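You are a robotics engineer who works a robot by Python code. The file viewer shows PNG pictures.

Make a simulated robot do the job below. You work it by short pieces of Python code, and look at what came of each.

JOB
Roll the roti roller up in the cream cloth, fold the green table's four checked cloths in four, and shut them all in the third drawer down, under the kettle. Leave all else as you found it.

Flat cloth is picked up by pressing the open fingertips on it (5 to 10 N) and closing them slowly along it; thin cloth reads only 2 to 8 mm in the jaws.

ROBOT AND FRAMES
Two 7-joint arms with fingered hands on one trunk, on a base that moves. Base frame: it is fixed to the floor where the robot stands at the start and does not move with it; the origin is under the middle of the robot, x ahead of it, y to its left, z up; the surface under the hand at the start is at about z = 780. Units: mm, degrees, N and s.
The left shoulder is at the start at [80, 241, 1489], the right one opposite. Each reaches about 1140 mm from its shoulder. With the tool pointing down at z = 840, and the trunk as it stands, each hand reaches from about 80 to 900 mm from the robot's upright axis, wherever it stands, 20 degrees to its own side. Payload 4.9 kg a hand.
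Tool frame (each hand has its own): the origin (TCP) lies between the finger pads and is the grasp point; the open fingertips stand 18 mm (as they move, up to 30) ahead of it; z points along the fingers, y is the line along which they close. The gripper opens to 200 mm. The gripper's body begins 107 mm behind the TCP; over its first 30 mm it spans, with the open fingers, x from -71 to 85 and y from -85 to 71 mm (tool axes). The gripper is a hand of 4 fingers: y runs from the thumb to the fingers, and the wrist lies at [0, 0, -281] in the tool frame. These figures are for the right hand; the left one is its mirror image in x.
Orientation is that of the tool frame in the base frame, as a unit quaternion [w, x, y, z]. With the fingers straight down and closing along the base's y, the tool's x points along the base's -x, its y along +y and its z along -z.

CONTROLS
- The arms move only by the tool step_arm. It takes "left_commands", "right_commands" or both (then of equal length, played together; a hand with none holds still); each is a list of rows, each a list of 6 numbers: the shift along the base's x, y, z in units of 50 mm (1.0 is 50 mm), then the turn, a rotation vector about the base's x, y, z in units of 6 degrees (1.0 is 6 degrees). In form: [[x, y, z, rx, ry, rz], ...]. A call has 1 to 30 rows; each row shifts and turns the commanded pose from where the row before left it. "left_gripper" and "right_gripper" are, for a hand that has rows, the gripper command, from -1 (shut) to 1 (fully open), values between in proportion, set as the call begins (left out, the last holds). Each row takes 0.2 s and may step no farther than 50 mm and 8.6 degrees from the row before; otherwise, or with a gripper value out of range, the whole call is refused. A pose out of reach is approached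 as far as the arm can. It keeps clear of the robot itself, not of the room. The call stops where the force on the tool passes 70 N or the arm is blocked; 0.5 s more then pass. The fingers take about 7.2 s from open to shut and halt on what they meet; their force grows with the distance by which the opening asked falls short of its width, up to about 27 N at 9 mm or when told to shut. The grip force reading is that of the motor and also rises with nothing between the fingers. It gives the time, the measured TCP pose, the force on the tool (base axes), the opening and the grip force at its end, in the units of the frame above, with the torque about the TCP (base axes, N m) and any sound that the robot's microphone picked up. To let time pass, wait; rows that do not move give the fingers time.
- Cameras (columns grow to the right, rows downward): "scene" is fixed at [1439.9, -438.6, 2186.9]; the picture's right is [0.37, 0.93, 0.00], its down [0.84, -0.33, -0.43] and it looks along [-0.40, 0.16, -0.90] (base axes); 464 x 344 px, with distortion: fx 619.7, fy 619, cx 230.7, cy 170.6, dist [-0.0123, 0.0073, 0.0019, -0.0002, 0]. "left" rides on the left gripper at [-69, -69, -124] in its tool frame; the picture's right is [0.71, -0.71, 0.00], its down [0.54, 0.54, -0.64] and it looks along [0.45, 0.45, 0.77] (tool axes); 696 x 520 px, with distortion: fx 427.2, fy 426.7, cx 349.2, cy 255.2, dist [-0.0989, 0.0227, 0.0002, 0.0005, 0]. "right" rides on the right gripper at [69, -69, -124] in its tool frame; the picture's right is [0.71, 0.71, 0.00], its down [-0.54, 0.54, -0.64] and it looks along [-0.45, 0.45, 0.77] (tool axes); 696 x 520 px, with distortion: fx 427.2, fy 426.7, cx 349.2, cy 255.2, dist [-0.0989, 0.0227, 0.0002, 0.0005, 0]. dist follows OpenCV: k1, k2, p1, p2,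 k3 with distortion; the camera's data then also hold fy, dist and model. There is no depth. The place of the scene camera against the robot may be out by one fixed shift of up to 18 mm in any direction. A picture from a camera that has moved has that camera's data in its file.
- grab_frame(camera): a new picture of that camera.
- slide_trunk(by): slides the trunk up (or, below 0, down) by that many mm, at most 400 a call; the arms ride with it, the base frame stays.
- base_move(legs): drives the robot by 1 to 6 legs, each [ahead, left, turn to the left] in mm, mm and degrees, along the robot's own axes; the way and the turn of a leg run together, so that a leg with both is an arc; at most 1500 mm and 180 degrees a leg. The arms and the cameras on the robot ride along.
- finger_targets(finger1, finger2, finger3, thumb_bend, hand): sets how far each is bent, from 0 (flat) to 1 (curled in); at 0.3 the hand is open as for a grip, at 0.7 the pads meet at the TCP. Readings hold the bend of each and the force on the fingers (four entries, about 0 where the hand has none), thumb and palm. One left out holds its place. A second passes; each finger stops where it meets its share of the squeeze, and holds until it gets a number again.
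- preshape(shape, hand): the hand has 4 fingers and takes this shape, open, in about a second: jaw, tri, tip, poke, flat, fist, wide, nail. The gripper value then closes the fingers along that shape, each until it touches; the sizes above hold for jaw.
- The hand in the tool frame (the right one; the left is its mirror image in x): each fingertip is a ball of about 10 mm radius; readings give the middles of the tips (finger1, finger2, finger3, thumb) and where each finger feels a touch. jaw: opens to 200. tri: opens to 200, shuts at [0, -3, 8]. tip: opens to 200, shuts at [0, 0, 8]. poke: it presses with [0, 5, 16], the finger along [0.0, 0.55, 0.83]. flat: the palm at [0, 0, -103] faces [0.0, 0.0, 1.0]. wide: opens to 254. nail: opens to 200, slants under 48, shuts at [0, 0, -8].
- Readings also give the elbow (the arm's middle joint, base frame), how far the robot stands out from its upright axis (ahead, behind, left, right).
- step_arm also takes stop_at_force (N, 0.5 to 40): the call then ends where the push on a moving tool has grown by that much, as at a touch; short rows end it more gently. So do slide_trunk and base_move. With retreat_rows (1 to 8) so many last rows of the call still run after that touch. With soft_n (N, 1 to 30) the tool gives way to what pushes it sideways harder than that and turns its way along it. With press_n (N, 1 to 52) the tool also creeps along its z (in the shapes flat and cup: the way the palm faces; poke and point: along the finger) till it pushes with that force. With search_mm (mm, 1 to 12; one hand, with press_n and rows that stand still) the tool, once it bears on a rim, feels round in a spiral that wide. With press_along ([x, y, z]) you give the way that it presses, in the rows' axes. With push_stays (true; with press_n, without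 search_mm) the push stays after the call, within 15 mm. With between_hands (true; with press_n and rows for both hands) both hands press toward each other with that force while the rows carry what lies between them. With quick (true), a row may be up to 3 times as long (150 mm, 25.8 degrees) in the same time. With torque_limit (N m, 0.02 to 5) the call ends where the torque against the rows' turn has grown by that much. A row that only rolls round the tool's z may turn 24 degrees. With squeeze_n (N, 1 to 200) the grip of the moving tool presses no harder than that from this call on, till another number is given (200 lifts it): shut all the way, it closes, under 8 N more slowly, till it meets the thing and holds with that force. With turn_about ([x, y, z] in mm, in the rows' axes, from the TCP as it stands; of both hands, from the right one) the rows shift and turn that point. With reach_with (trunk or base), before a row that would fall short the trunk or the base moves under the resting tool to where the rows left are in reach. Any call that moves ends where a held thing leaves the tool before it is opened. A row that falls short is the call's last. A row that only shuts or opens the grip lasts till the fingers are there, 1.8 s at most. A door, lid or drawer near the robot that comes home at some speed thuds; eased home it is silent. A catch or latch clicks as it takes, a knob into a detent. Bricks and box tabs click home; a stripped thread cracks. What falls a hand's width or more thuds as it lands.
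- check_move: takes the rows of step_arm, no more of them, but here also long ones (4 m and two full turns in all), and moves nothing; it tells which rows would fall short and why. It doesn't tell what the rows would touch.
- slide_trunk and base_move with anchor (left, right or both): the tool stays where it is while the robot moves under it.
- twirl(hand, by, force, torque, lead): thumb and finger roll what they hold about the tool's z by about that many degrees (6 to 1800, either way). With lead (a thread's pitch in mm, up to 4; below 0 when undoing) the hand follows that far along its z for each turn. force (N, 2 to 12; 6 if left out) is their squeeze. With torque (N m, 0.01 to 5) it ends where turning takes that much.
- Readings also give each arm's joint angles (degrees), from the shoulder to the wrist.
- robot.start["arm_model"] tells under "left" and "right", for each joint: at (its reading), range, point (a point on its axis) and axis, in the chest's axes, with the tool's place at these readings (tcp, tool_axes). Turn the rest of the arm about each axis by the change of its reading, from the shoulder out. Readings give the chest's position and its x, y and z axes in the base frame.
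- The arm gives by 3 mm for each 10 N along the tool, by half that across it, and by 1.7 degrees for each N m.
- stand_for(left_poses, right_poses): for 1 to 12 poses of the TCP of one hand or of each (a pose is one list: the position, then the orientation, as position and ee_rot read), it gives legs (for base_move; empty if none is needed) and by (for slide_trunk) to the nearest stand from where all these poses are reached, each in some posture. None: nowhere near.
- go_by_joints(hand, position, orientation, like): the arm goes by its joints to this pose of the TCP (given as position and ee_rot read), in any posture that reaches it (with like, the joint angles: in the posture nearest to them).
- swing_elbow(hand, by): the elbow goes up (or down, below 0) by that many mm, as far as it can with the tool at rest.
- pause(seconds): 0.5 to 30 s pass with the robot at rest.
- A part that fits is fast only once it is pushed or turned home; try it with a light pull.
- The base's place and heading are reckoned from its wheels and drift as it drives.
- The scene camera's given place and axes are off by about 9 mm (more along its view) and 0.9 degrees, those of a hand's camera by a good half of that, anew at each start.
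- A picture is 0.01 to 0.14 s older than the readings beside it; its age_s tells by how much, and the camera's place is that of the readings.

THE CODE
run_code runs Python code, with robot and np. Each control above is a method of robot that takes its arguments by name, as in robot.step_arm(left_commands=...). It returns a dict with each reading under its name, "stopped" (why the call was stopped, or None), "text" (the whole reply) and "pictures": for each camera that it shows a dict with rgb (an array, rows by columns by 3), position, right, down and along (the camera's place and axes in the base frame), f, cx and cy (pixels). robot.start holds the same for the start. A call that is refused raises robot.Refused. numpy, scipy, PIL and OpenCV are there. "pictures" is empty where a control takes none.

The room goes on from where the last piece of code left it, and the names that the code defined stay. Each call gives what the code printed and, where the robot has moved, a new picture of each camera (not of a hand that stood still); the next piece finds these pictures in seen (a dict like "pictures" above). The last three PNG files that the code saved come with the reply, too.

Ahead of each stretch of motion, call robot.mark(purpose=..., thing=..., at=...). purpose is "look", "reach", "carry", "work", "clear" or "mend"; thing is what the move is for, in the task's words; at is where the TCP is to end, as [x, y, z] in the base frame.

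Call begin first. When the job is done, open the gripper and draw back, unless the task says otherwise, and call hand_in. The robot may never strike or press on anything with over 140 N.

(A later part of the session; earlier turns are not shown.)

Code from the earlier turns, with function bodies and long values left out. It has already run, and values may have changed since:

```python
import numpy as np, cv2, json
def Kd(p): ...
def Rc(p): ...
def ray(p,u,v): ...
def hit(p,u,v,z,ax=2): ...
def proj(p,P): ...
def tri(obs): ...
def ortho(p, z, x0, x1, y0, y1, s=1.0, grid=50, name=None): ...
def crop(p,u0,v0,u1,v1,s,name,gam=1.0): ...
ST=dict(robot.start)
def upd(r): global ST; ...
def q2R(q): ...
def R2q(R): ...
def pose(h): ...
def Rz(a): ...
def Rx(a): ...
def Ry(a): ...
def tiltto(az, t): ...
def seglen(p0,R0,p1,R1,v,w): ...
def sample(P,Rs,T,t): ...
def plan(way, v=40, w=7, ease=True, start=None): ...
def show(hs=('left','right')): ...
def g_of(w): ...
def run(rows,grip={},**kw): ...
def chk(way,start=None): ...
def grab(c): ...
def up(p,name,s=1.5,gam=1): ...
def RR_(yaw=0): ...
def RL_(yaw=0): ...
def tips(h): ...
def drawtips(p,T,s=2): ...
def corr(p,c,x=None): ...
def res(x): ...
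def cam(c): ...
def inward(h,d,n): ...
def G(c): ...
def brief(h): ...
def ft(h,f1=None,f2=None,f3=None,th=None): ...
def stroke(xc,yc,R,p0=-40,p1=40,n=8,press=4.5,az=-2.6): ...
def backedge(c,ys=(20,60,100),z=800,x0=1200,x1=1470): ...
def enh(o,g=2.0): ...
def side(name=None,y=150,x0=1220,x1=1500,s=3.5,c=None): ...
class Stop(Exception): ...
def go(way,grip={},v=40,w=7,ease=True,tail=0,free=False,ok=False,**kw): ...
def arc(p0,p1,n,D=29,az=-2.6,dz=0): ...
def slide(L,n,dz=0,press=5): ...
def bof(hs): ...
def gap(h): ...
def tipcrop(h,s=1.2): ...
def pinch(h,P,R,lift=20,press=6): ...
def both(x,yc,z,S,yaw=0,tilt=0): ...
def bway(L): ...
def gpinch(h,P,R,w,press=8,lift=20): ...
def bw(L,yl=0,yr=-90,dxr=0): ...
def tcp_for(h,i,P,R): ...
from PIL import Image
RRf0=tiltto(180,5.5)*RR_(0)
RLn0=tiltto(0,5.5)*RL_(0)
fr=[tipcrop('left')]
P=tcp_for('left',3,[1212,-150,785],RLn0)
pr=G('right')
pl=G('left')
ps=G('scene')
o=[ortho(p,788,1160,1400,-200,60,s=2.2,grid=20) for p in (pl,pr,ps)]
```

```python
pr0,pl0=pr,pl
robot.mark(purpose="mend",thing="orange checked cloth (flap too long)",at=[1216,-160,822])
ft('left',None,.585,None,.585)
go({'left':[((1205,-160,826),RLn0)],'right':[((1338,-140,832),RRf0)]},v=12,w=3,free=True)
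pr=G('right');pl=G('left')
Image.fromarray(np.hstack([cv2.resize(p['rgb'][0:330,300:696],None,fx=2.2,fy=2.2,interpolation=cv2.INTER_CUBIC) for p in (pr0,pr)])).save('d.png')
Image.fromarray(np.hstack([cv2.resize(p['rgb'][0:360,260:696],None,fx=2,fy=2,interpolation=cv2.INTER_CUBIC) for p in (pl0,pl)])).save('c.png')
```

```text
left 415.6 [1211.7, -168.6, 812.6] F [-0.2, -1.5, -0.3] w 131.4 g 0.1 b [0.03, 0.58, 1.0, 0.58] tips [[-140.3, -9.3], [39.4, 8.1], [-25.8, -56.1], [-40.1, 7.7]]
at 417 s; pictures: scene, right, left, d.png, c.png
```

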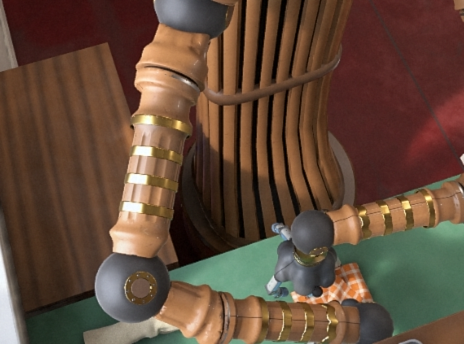

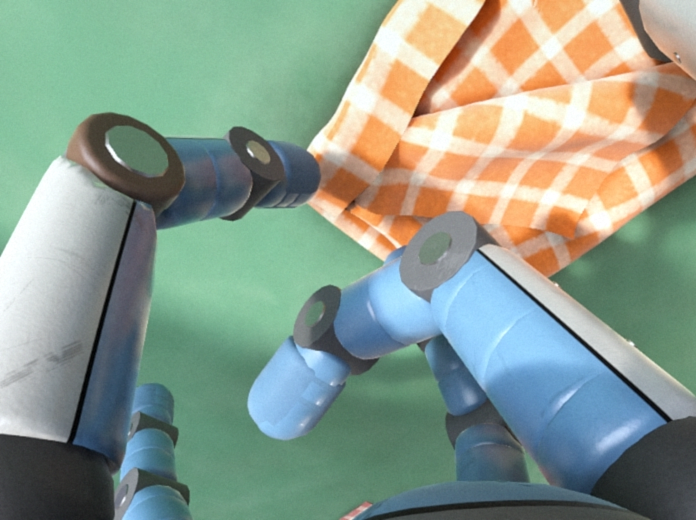

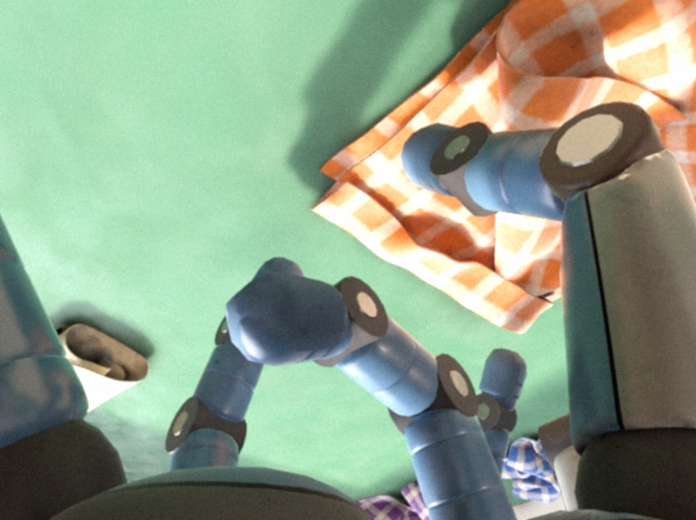

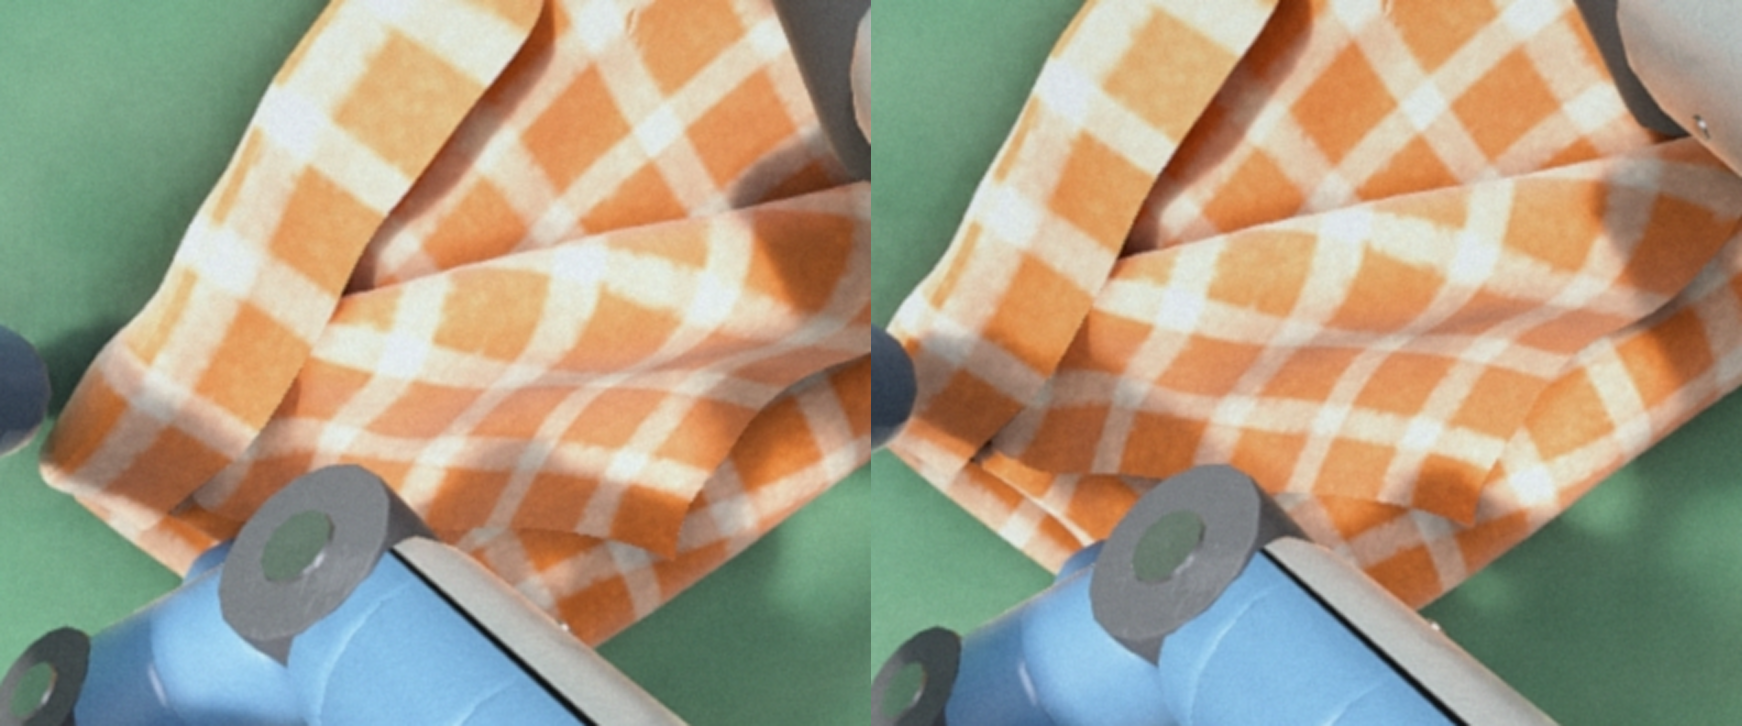

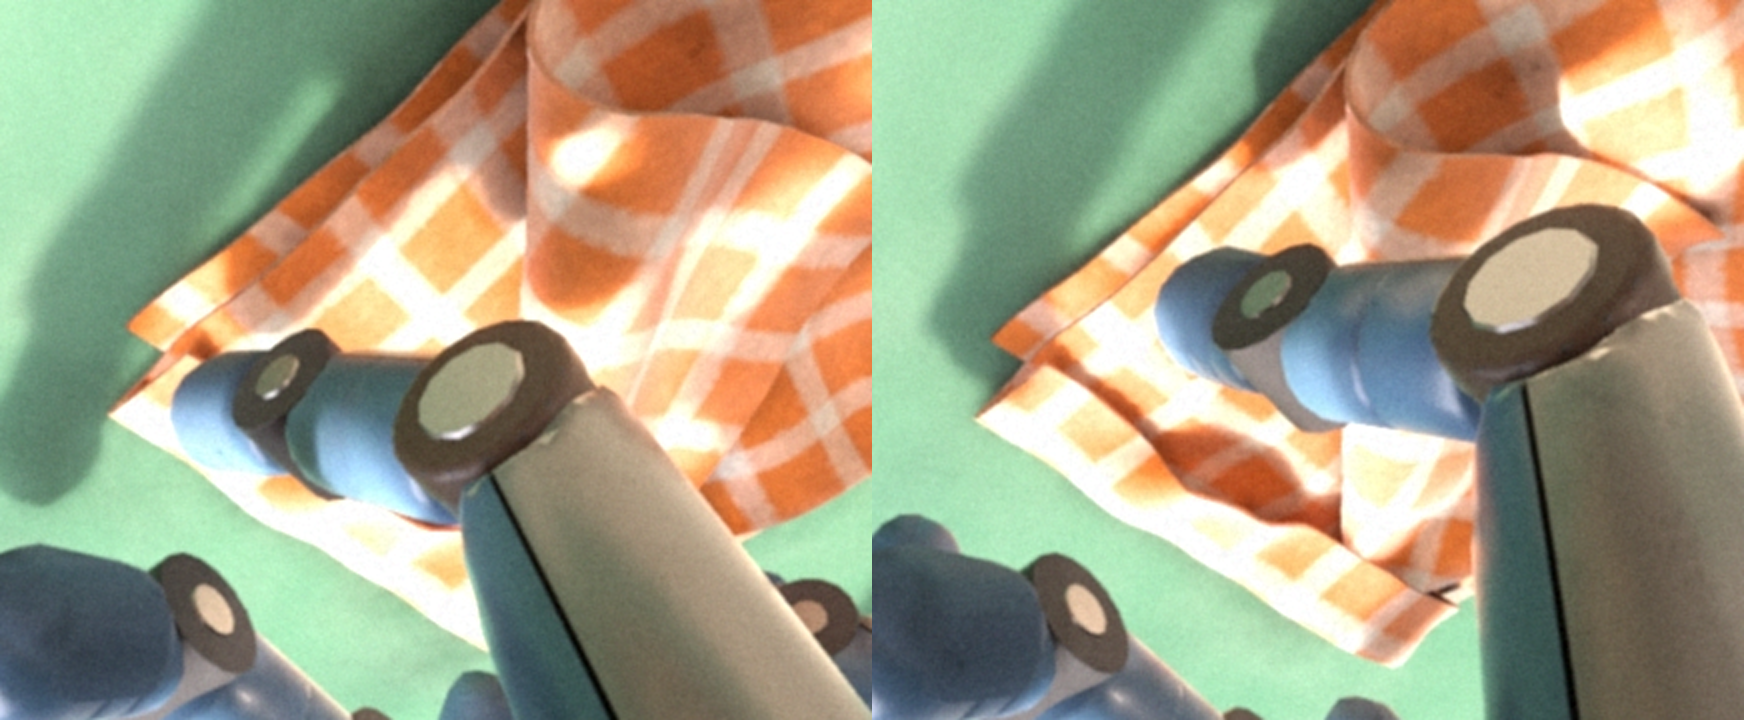

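```python
for a,b in [((335.9,215.9),(552.5,302.5)),((372.3,181.8),(521.5,289)),((407.7,127.3),(486.5,269)),((435,72.7),(451.5,256)),((466.8,20.5),(419,245))]:
    print(tri([(pr,*a),(pl,*b)]))
print('outer corner',tri([(pr,573.2,238.6),(pr0,300+675/2.2,556/2.2)]))
print('near fold end',tri([(pl,313,209),(pl0,260+110/2,413/2)]),hit(pl,313,209,784))
print('base corner',hit(pl,260+(995-872)/2,340/2,782))
print('tab corner',hit(pl,341.5,179,787),hit(pl,341.5,179,792))
o=[ortho(p,790,1160,1400,-200,60,s=2.6,grid=20) for p in (pl,pr)]
Image.fromarray(np.hstack(o)).save('o.png')
```

```text
(array([1349.2, -132.4,  796.6]), array([1., 1.]))
(array([1323.9, -136.5,  798.6]), array([4.1, 4.1]))
(array([1298.3, -142.2,  795. ]), array([4.2, 4.2]))
(array([1277.1, -149.9,  793.2]), array([3.7, 3.7]))
(array([1257.2, -155.9,  794. ]), array([3.3, 3.3]))
outer corner (array([1278.2,  -38.6,  800.3]), array([0.3, 0.3]))
near fold end (array([1216.4, -191.2,  767. ]), array([0.2, 0.2])) [1207.8 -181.6  784. ]
base corner [1197.3 -164.4  782. ]
tab corner [1204.5 -159.7  787. ] [1202.  -157.5  792. ]
at 417 s; pictures: o.png
```

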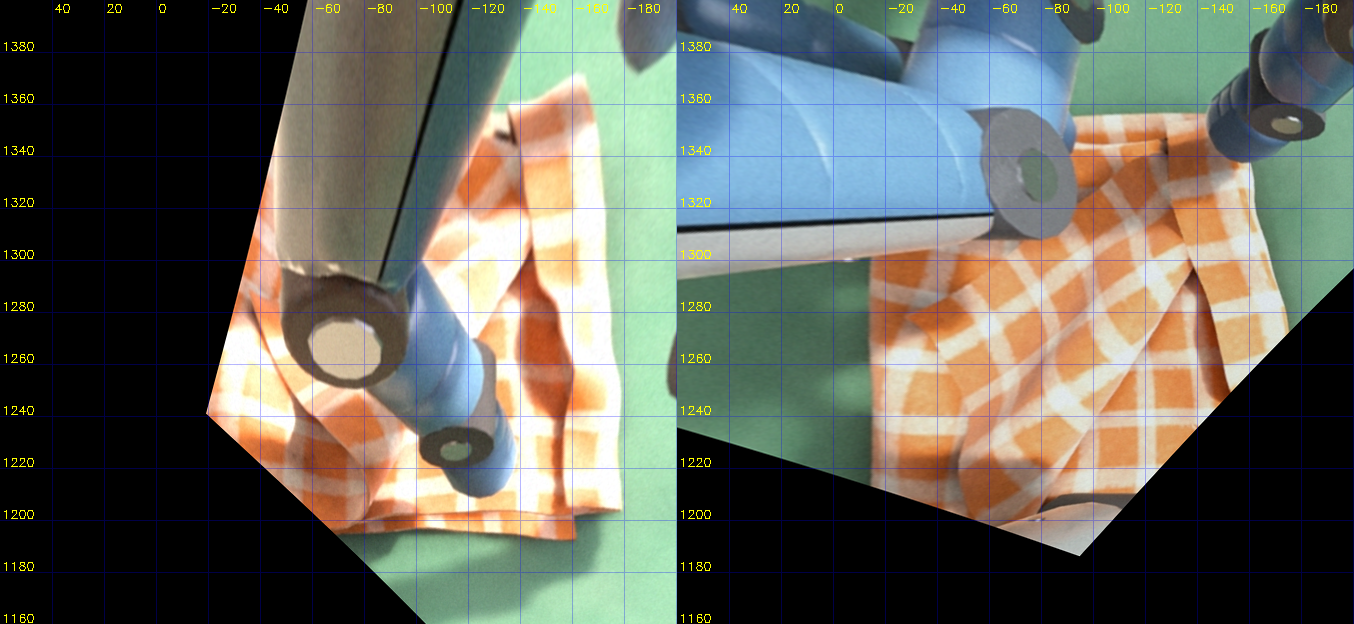

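```python
robot.mark(purpose="mend",thing="orange checked cloth (turn the hem out)",at=[1258,-245,803])
R0=RL_(0)
T=lambda y,zb: tcp_for('left',3,[1258,y,zb],R0)
print(T(-138,785))
RRx=RR_(-90)
print('right x-closing dirs',RRx.apply([0,1,0]),RRx.apply([1,0,0]))
W={'left':[(T(-136,812),R0),(T(-136,785),R0)],'right':[((1420,-170,880),RR_(-40)),((1450,-185,880),RRx)]}
chk(W)
print(ST['right_joint angles'],ST['left_joint angles'])
```

```text
[1257.8 -178.1  802.7]
right x-closing dirs [1. 0. 0.] [-0.  1.  0.]
every row is in reach
left fingertips at the last pose, as now bent (base frame): [[1118.0, -175.0, 813.0], [1258.0, -216.0, 795.0], [1232.0, -176.0, 860.0], [1258.0, -136.0, 795.0]]
right fingertips at the last pose, as now bent (base frame): [[1449.0, -210.0, 937.0], [1484.0, -185.0, 872.0], [1449.0, -324.0, 890.0], [1422.0, -184.0, 874.0]]
[37.4, 77.7, -115.2, 101.3, 77.1, -70.4, -21.7] [9.6, 57.6, -101.8, 104.6, 50.0, -89.0, 9.1]
at 417 s; pictures: scene
```

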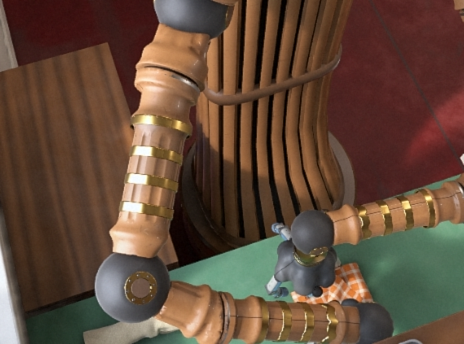

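```python
go(W,v=25,w=8,free=True);brief('left');fr=[tipcrop('left')]
go({'left':[(T(-149,785),None),(T(-154,792),None),(T(-165,793),None)]},v=6,free=True);fr.append(tipcrop('left'))
pr=G('right');Image.fromarray(np.hstack(fr)).save('o.png')
```

```text
left 419.7 [1258.3, -175.8, 803.4] F [0.7, -1.2, 0.0] w 131.4 g 0.1 b [0.03, 0.58, 1.0, 0.58] tips [[-140.3, -9.3], [39.4, 8.1], [-25.8, -56.1], [-40.1, 7.7]]
at 422 s; pictures: scene, right, left, o.png
```

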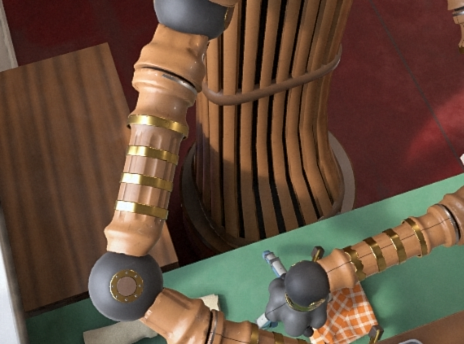

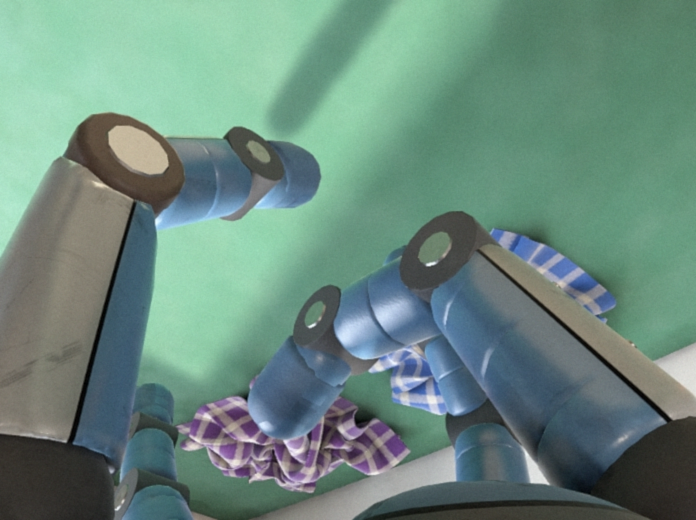

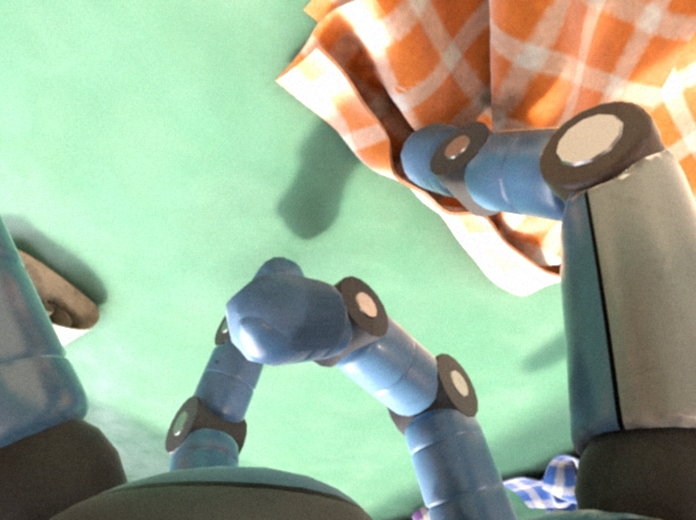

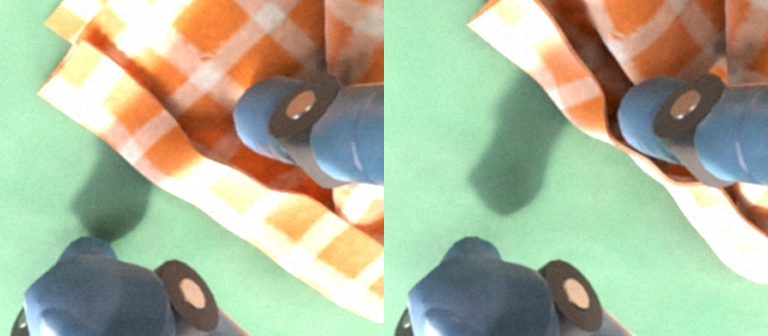

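```python
go({'left':[(T(-182,792),None)]},v=8,free=True);fr=[grab('left')['rgb'][:340,200:600]]
go({'left':[(T(-198,787),None)]},v=8,free=True);fr.append(grab('left')['rgb'][:340,200:600])
Image.fromarray(np.hstack(fr)).save('o.png')
```

```text
at 424 s; pictures: scene, left, o.png
```

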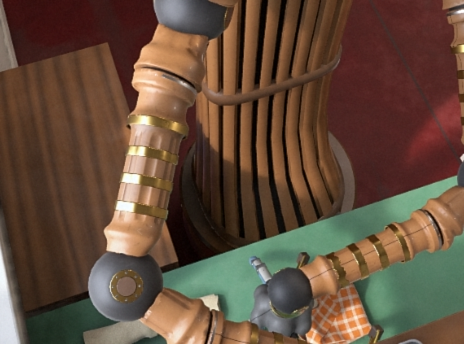

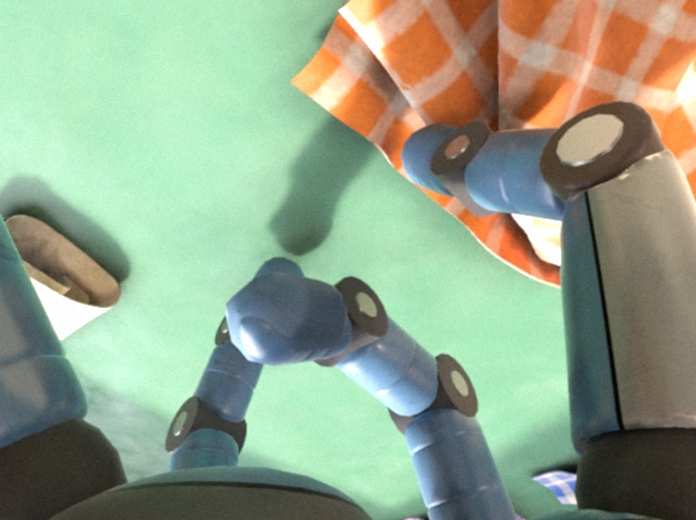

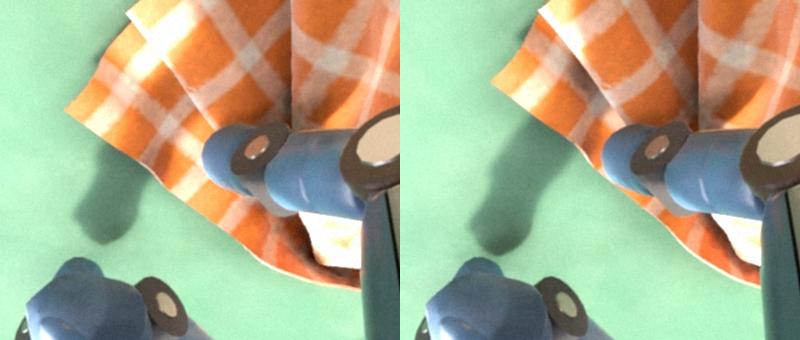

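```python
RLx=RL_(-90)
print('left x-closing dirs',RLx.apply([0,1,0]),RLx.apply([1,0,0]))
pl0=G('left')
o=[ortho(p,786,1160,1400,-260,20,s=2.6,grid=20) for p in (pl0,G('scene'))]
Image.fromarray(np.hstack(o)).save('o.png')
```

```text
left x-closing dirs [ 1. -0.  0.] [0. 1. 0.]
at 424 s; pictures: o.png
```

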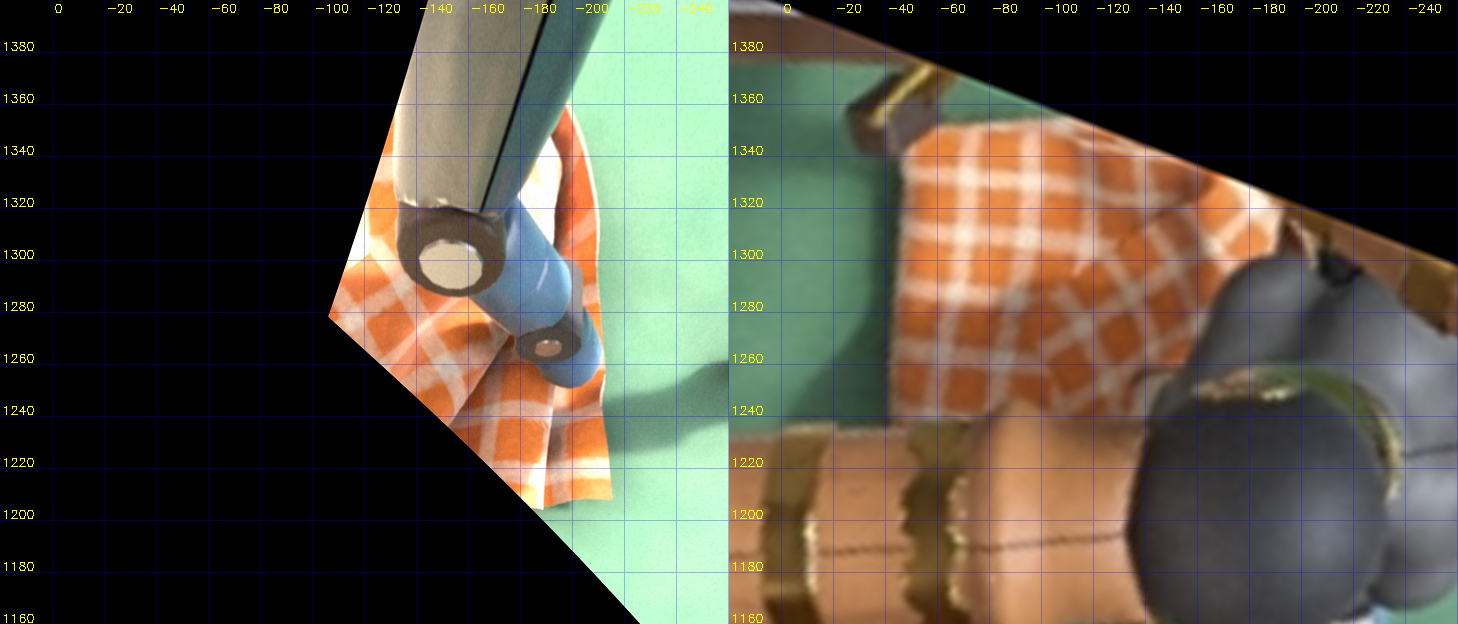

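```python
W={'left':[(pose('left')[0]+[0,0,22],None),((1235,-205,845),RLx)]}
chk(W)
robot.mark(purpose="mend",thing="orange checked cloth (inner corner)",at=[1235,-205,845])
go(W,v=25,w=8.3,free=True)
ft('left',None,.68,None,.585)
pl=G('left');pr=G('right')
o=[ortho(p,786,1160,1400,-260,20,s=2.6,grid=20) for p in (pl,G('scene'))]
Image.fromarray(np.hstack(o)).save('o.png');print(ST['left_joint angles'])
```

```text
every row is in reach
left fingertips at the last pose, as now bent (base frame): [[1235.0, -345.0, 855.0], [1275.0, -205.0, 837.0], [1235.0, -231.0, 902.0], [1195.0, -205.0, 837.0]]
left 428.4 [1234.9, -205.0, 844.4] F [0.3, -0.2, -0.1] w 131.8 g 0.0 b [0.03, 0.65, 1.0, 0.58] tips [[-140.3, -9.3], [20.3, 10.7], [-25.8, -56.1], [-40.1, 7.7]] 
[1.9, 45.9, -79.9, 94.0, 45.5, -100.1, 83.6]
at 428 s; pictures: scene, left, o.png
```

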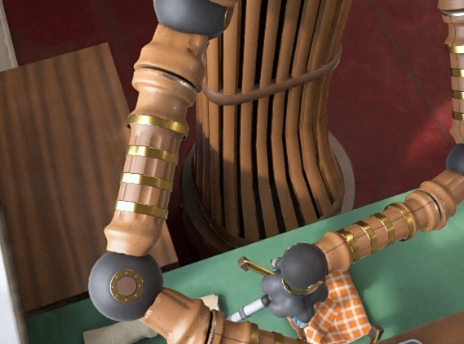

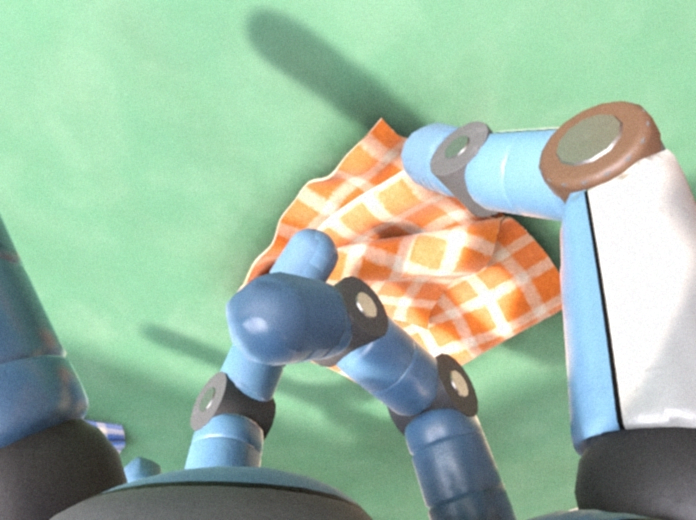

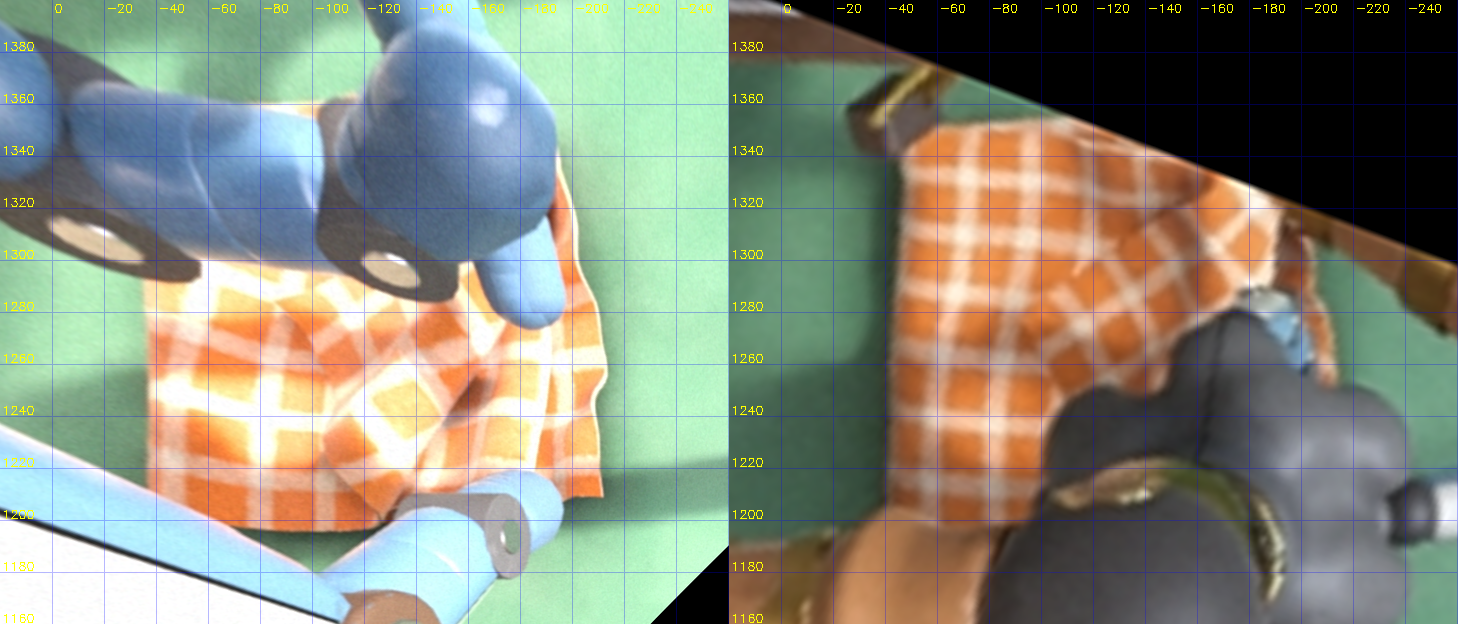

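```python
print('corner',tri([(pl0,291.5,82),(pl,381,118)]))
Image.fromarray(np.hstack([cv2.resize(pl0['rgb'][0:300,270:570],None,fx=2.8,fy=2.8,interpolation=cv2.INTER_CUBIC),cv2.resize(pl['rgb'][90:390,220:520],None,fx=2.8,fy=2.8,interpolation=cv2.INTER_CUBIC)])).save('c.png')
brief('left')
```

```text
corner (array([1207.8, -213.4,  791.4]), array([0.1, 0.1]))
left 428.4 [1234.9, -205.0, 844.4] F [0.3, -0.2, -0.1] w 131.8 g 0.0 b [0.03, 0.65, 1.0, 0.58] tips [[-140.3, -9.3], [20.3, 10.7], [-25.8, -56.1], [-40.1, 7.7]]
at 428 s; pictures: c.png
```

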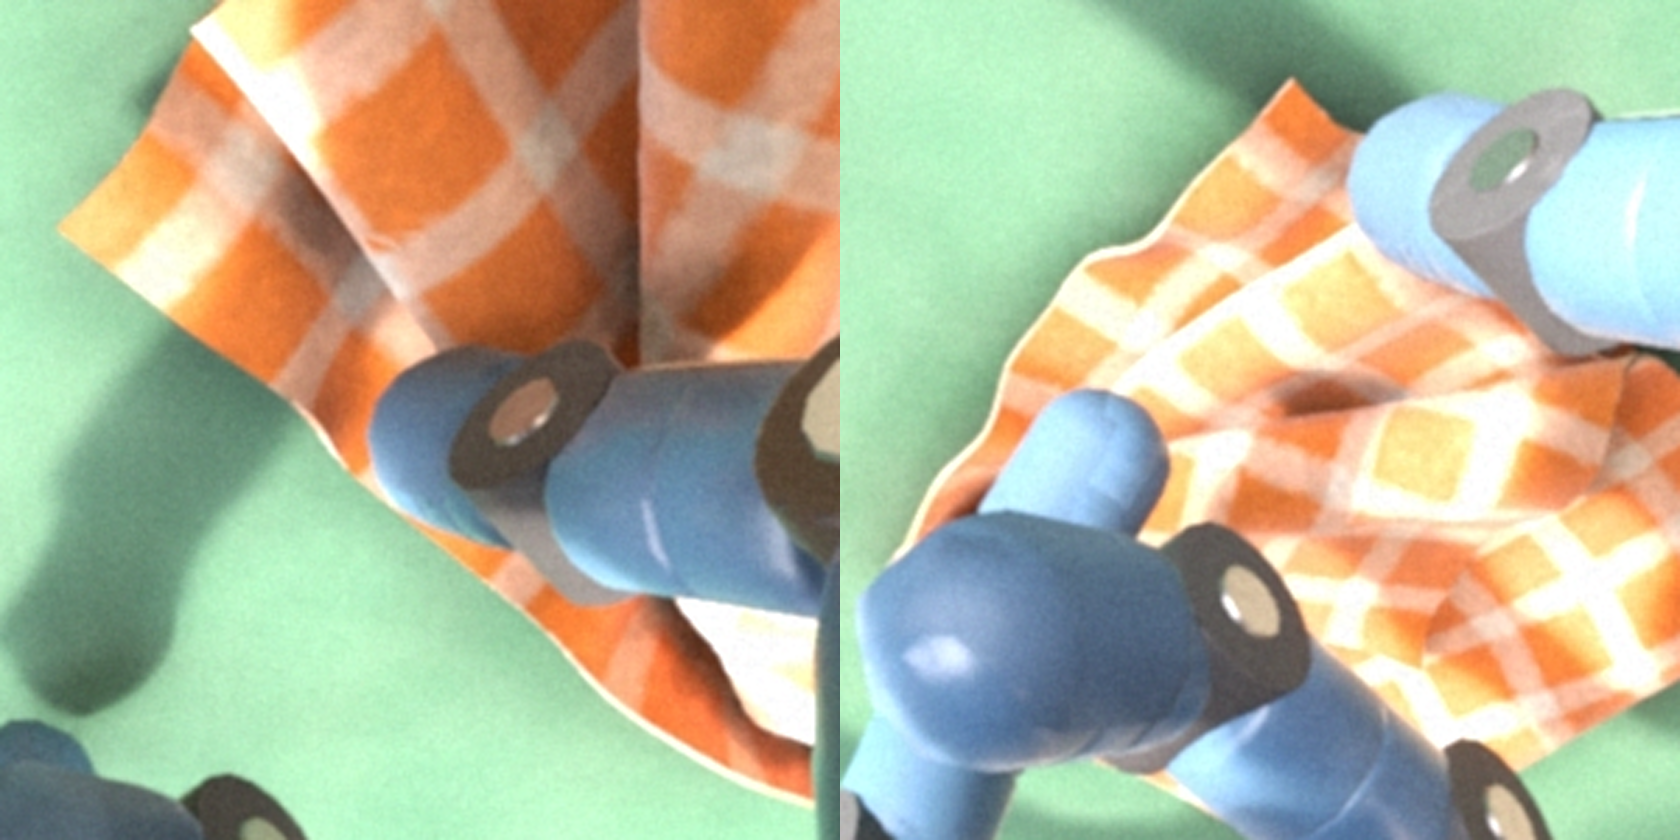

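```python
fr=pinch('left',(1252,-206),RLx,lift=22,press=7)
Image.fromarray(fr).save('o.png');print(gap('left'))
```

```text
left 431.0 [1252.9, -205.9, 799.8] F [1.7, -0.6, 7.6] w 131.8 g 0.1 b [0.03, 0.68, 1.0, 0.58] tips [[-140.3, -9.3], [14.9, 8.4], [-25.8, -56.1], [-40.1, 7.7]] 
left 432.3 [1248.6, -206.4, 801.8] F [-5.5, -0.8, 8.6] w 127.4 g 0.1 b [0.03, 0.68, 1.0, 0.7] tips [[-140.3, -9.3], [14.9, 8.4], [-25.8, -56.1], [-18.6, 11.0]] 
left 433.5 [1252.0, -206.0, 798.4] F [0.5, -0.8, 5.0] w 125.6 g 0.0 b [0.03, 0.7, 1.0, 0.71] tips [[-140.3, -9.3], [12.7, 6.4], [-25.8, -56.1], [-6.1, 5.1]] 
gap 18.845954473042745
18.845954473042745
at 435 s; pictures: scene, left, o.png
```

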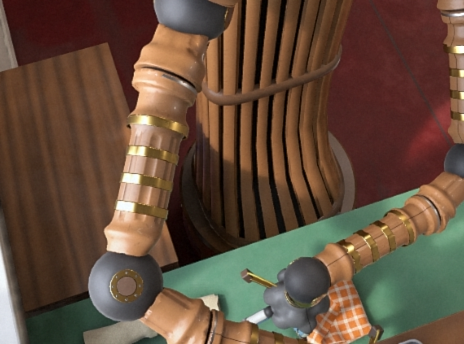

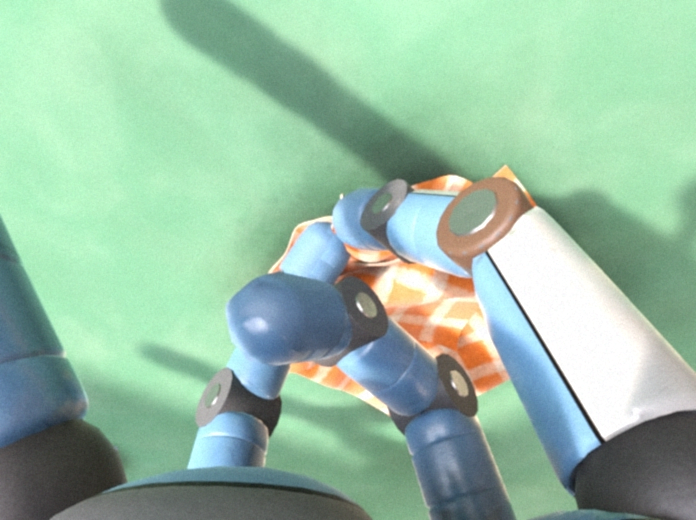

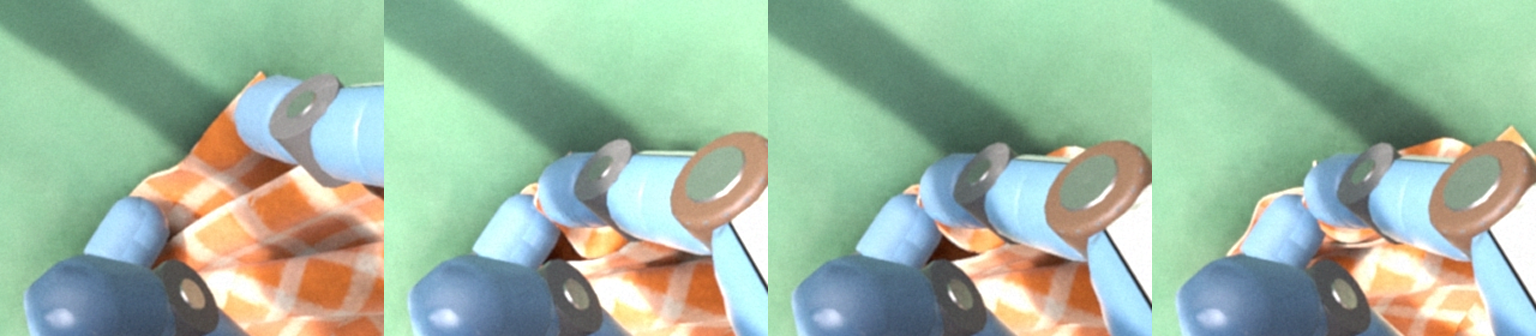

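```python
RLl=tiltto(0,22)*RL_(-60)
W={'left':[((1228,-195,828),RLl)],'right':[((1385,-185,855),RRx)]}
chk(W)
robot.mark(purpose="mend",thing="orange checked cloth (crease corner)",at=[1385,-185,855])
go(W,v=20,w=7,free=True)
pl=G('left');pr=G('right')
o=[ortho(p,788,1160,1400,-260,20,s=2.6,grid=20) for p in (pl,pr)]
Image.fromarray(np.hstack(o)).save('o.png');print(gap('left'))
```

```text
every row is in reach
left fingertips at the last pose, as now bent (base frame): [[1159.0, -316.0, 811.0], [1240.0, -202.0, 827.0], [1194.0, -218.0, 876.0], [1225.0, -192.0, 821.0]]
right fingertips at the last pose, as now bent (base frame): [[1384.0, -211.0, 912.0], [1419.0, -185.0, 847.0], [1384.0, -325.0, 866.0], [1357.0, -185.0, 849.0]]
18.845954473042745
at 436 s; pictures: scene, right, left, o.png
```

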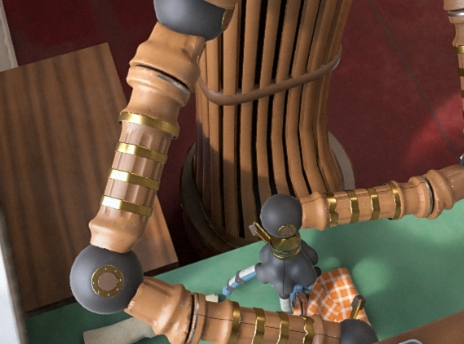

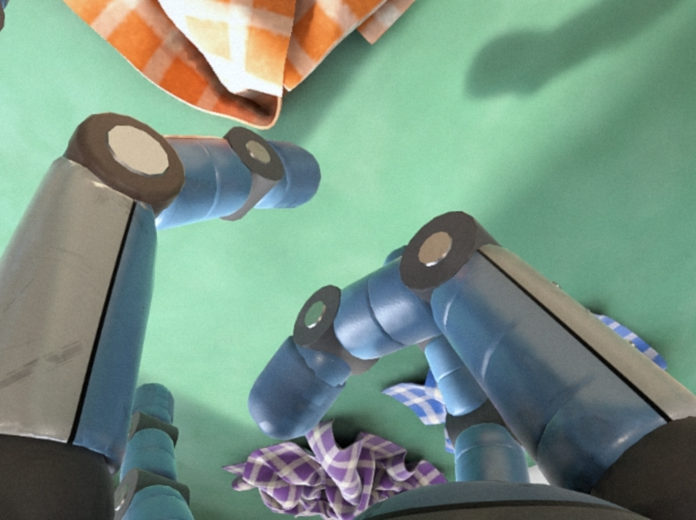

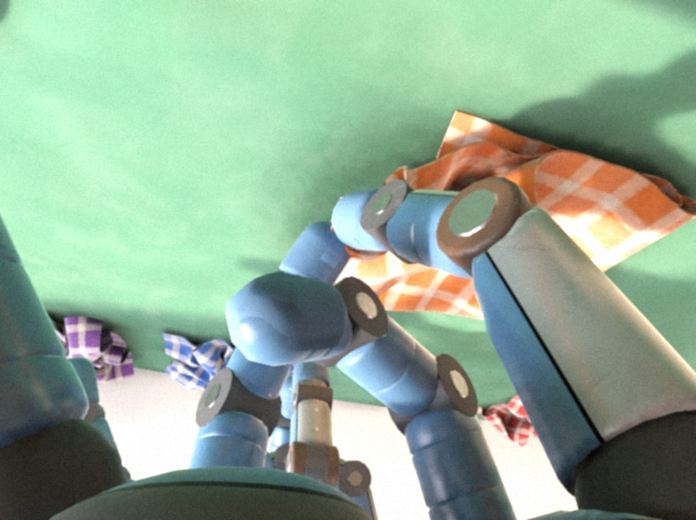

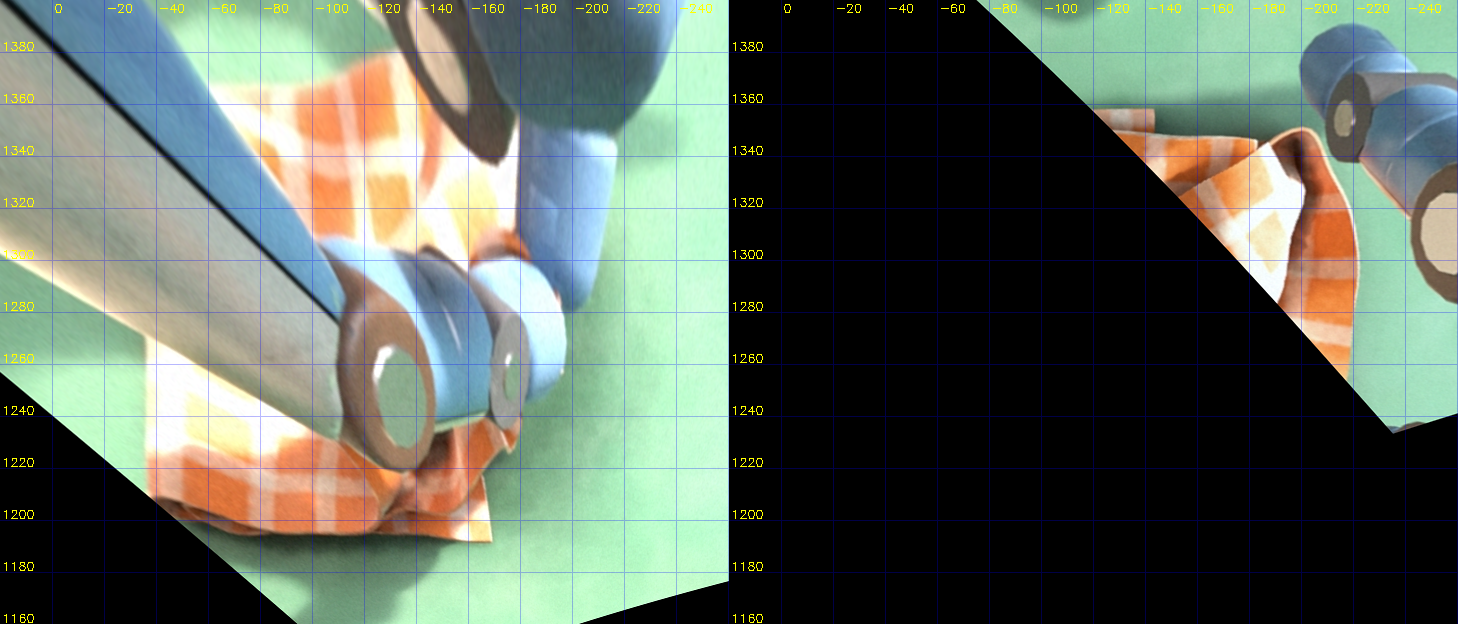

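```python
pr0=pr
W={'right':[((1345,-188,840),RRx)]}
chk(W);go(W,v=15,free=True)
pr=G('right')
Image.fromarray(np.hstack([cv2.resize(pr0['rgb'][0:240,140:440],None,fx=2.8,fy=2.8,interpolation=cv2.INTER_CUBIC),cv2.resize(pr['rgb'][60:300,200:500],None,fx=2.8,fy=2.8,interpolation=cv2.INTER_CUBIC)])).save('c.png')
```

```text
every row is in reach
right fingertips at the last pose, as now bent (base frame): [[1345.0, -213.0, 897.0], [1380.0, -187.0, 832.0], [1346.0, -327.0, 850.0], [1318.0, -188.0, 834.0]]
at 438 s; pictures: scene, right, c.png
```

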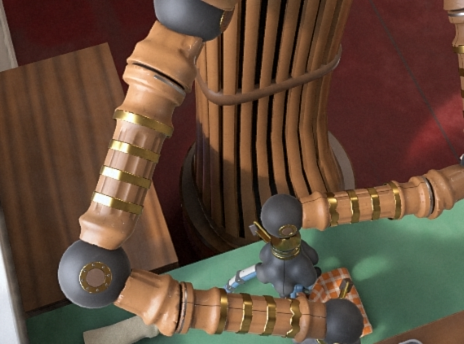

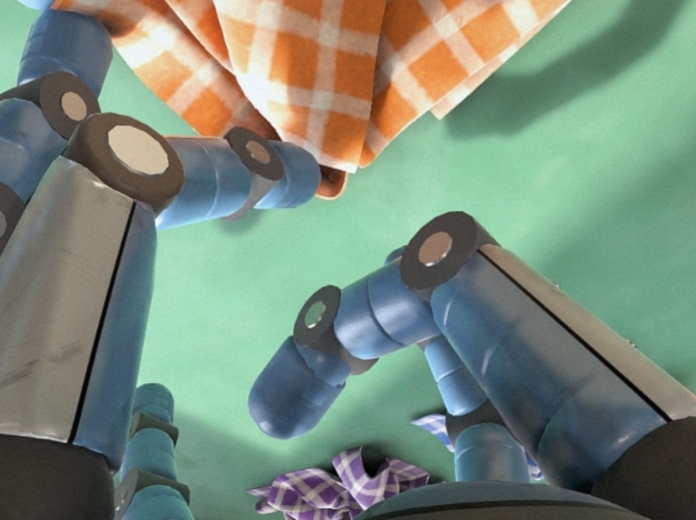

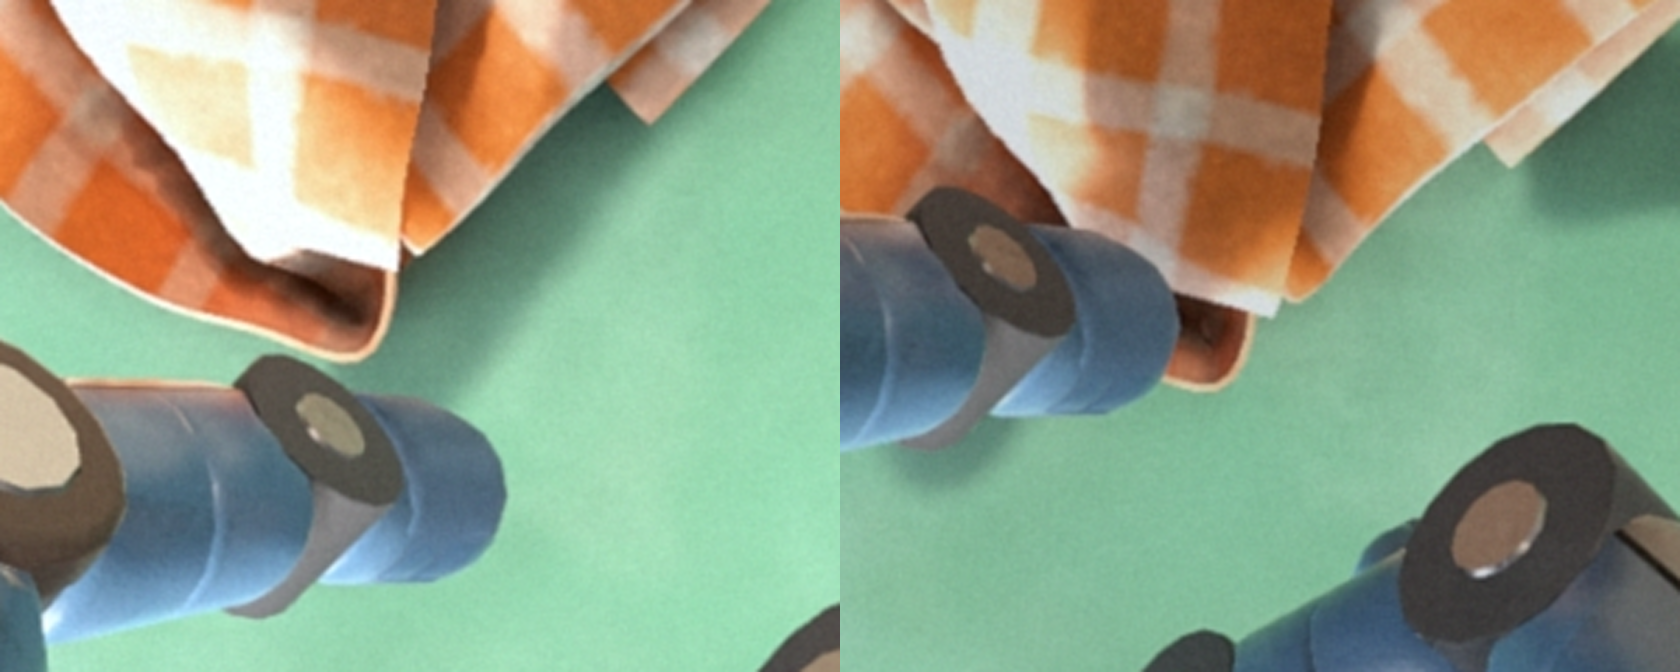

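```python
def tt(a,b,p0,p1,o0,o1,s=2.8,W=840): return tri([(p0,o0[0]+a[0]/s,o0[1]+a[1]/s),(p1,o1[0]+(b[0]-W)/s,o1[1]+b[1]/s)])
for a,b in [((370,355),(1232,385)),((397,270),(1273,316)),((420,255),(1300,300)),((650,125),(1511,167))]: print(tt(a,b,pr0,pr,(140,0),(200,60)))
```

```text
(array([1348.3, -192.8,  807.5]), array([0.1, 0.1]))
(array([1342.4, -178.3,  811.8]), array([0.1, 0.1]))
(array([1343.3, -174.1,  811.6]), array([0.3, 0.3]))
(array([1357.8, -142.7,  791.9]), array([0., 0.]))
at 438 s; pictures: none, as the robot has not moved
```

```python
go({'right':[((1339,-181,804),RRx)]},v=12,free=True);fr=[tipcrop('right')]
ft('right',None,.69,None,.67);fr.append(tipcrop('right'))
ft('right',None,.77,None,.77);fr.append(tipcrop('right'));print(gap('right'))
go({'right':[((1342,-176,835),None)]},v=12,free=True);fr.append(tipcrop('right'));print(gap('right'))
Image.fromarray(np.hstack(fr)).save('o.png')
```

```text
right 440.8 [1338.8, -181.6, 804.0] F [1.1, 0.6, -0.1] w 55.1 g 0.0 b [1.0, 0.68, 0.02, 0.68] tips [[-26.4, -56.9], [15.2, 9.2], [-140.5, -9.8], [-16.0, 6.0]] 
right 441.7 [1338.7, -181.6, 804.0] F [1.0, 0.7, -0.1] w 54.0 g 0.0 b [1.0, 0.69, 0.02, 0.7] tips [[-26.4, -56.9], [11.8, 8.5], [-140.5, -9.8], [-8.1, 6.8]] 
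19.978738698926914
19.978738698926914
at 443 s; pictures: scene, right, o.png
```

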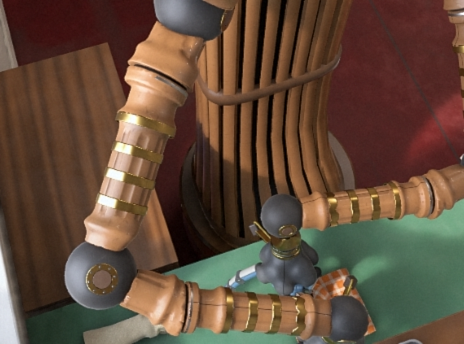

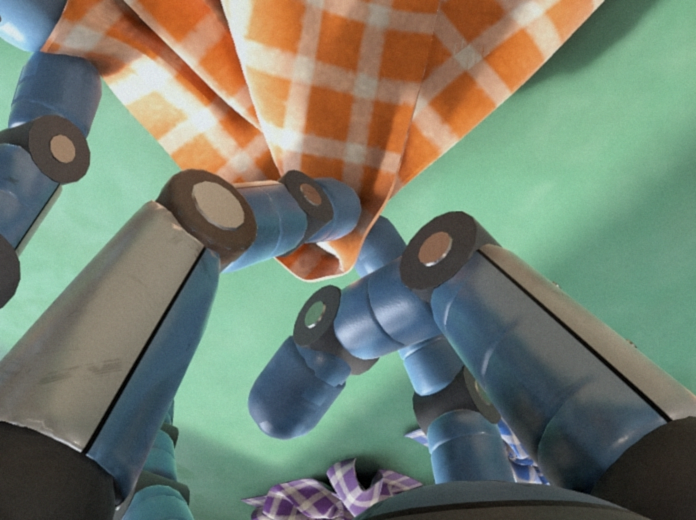

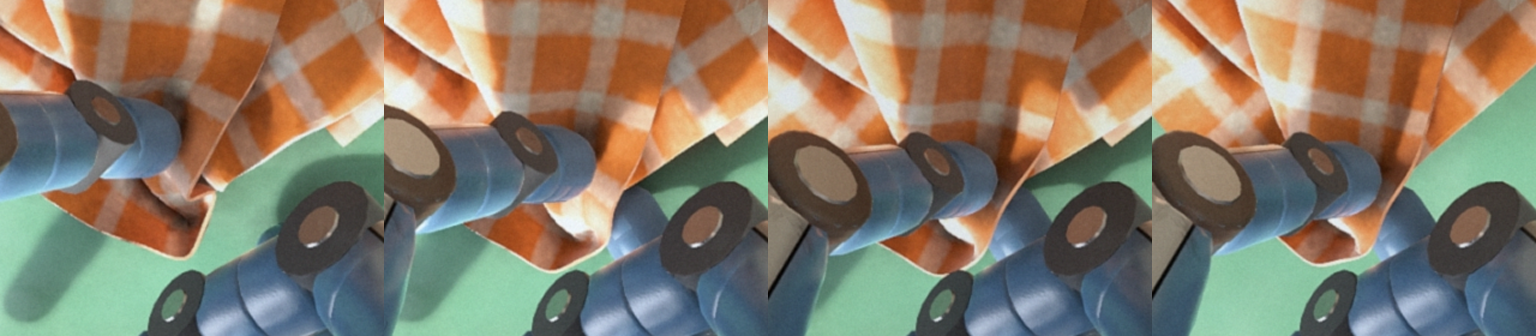

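```python
robot.mark(purpose="mend",thing="orange checked cloth (raise the flap)",at=[1220,50,912])
RLm=tiltto(0,14)*RL_(-60);RRm=tiltto(180,10)*RRx
WL=[((1224,-150,900),None),((1222,-75,948),RLm),((1220,-5,945),None),((1220,50,912),None)]
WR=[((1346,-138,898),None),((1348,-70,940),RRm),((1348,-5,936),None),((1348,45,905),None)]
chk({'left':WL,'right':WR})
go({'left':WL,'right':WR},v=28,free=True);print(gap('left'),gap('right'))
pl=G('left');pr=G('right')
o=[ortho(p,784,1160,1400,-220,100,s=1.8,grid=20) for p in (pl,pr,G('scene'))]
Image.fromarray(np.hstack(o)).save('o.png')
```

```text
every row is in reach
left fingertips at the last pose, as now bent (base frame): [[1150.0, -71.0, 904.0], [1233.0, 43.0, 909.0], [1194.0, 27.0, 964.0], [1217.0, 53.0, 906.0]]
right fingertips at the last pose, as now bent (base frame): [[1358.0, 19.0, 961.0], [1358.0, 45.0, 895.0], [1350.0, -95.0, 915.0], [1339.0, 45.0, 900.0]]
18.845954473042745 19.978738698926914
at 447 s; pictures: scene, right, left, o.png
```

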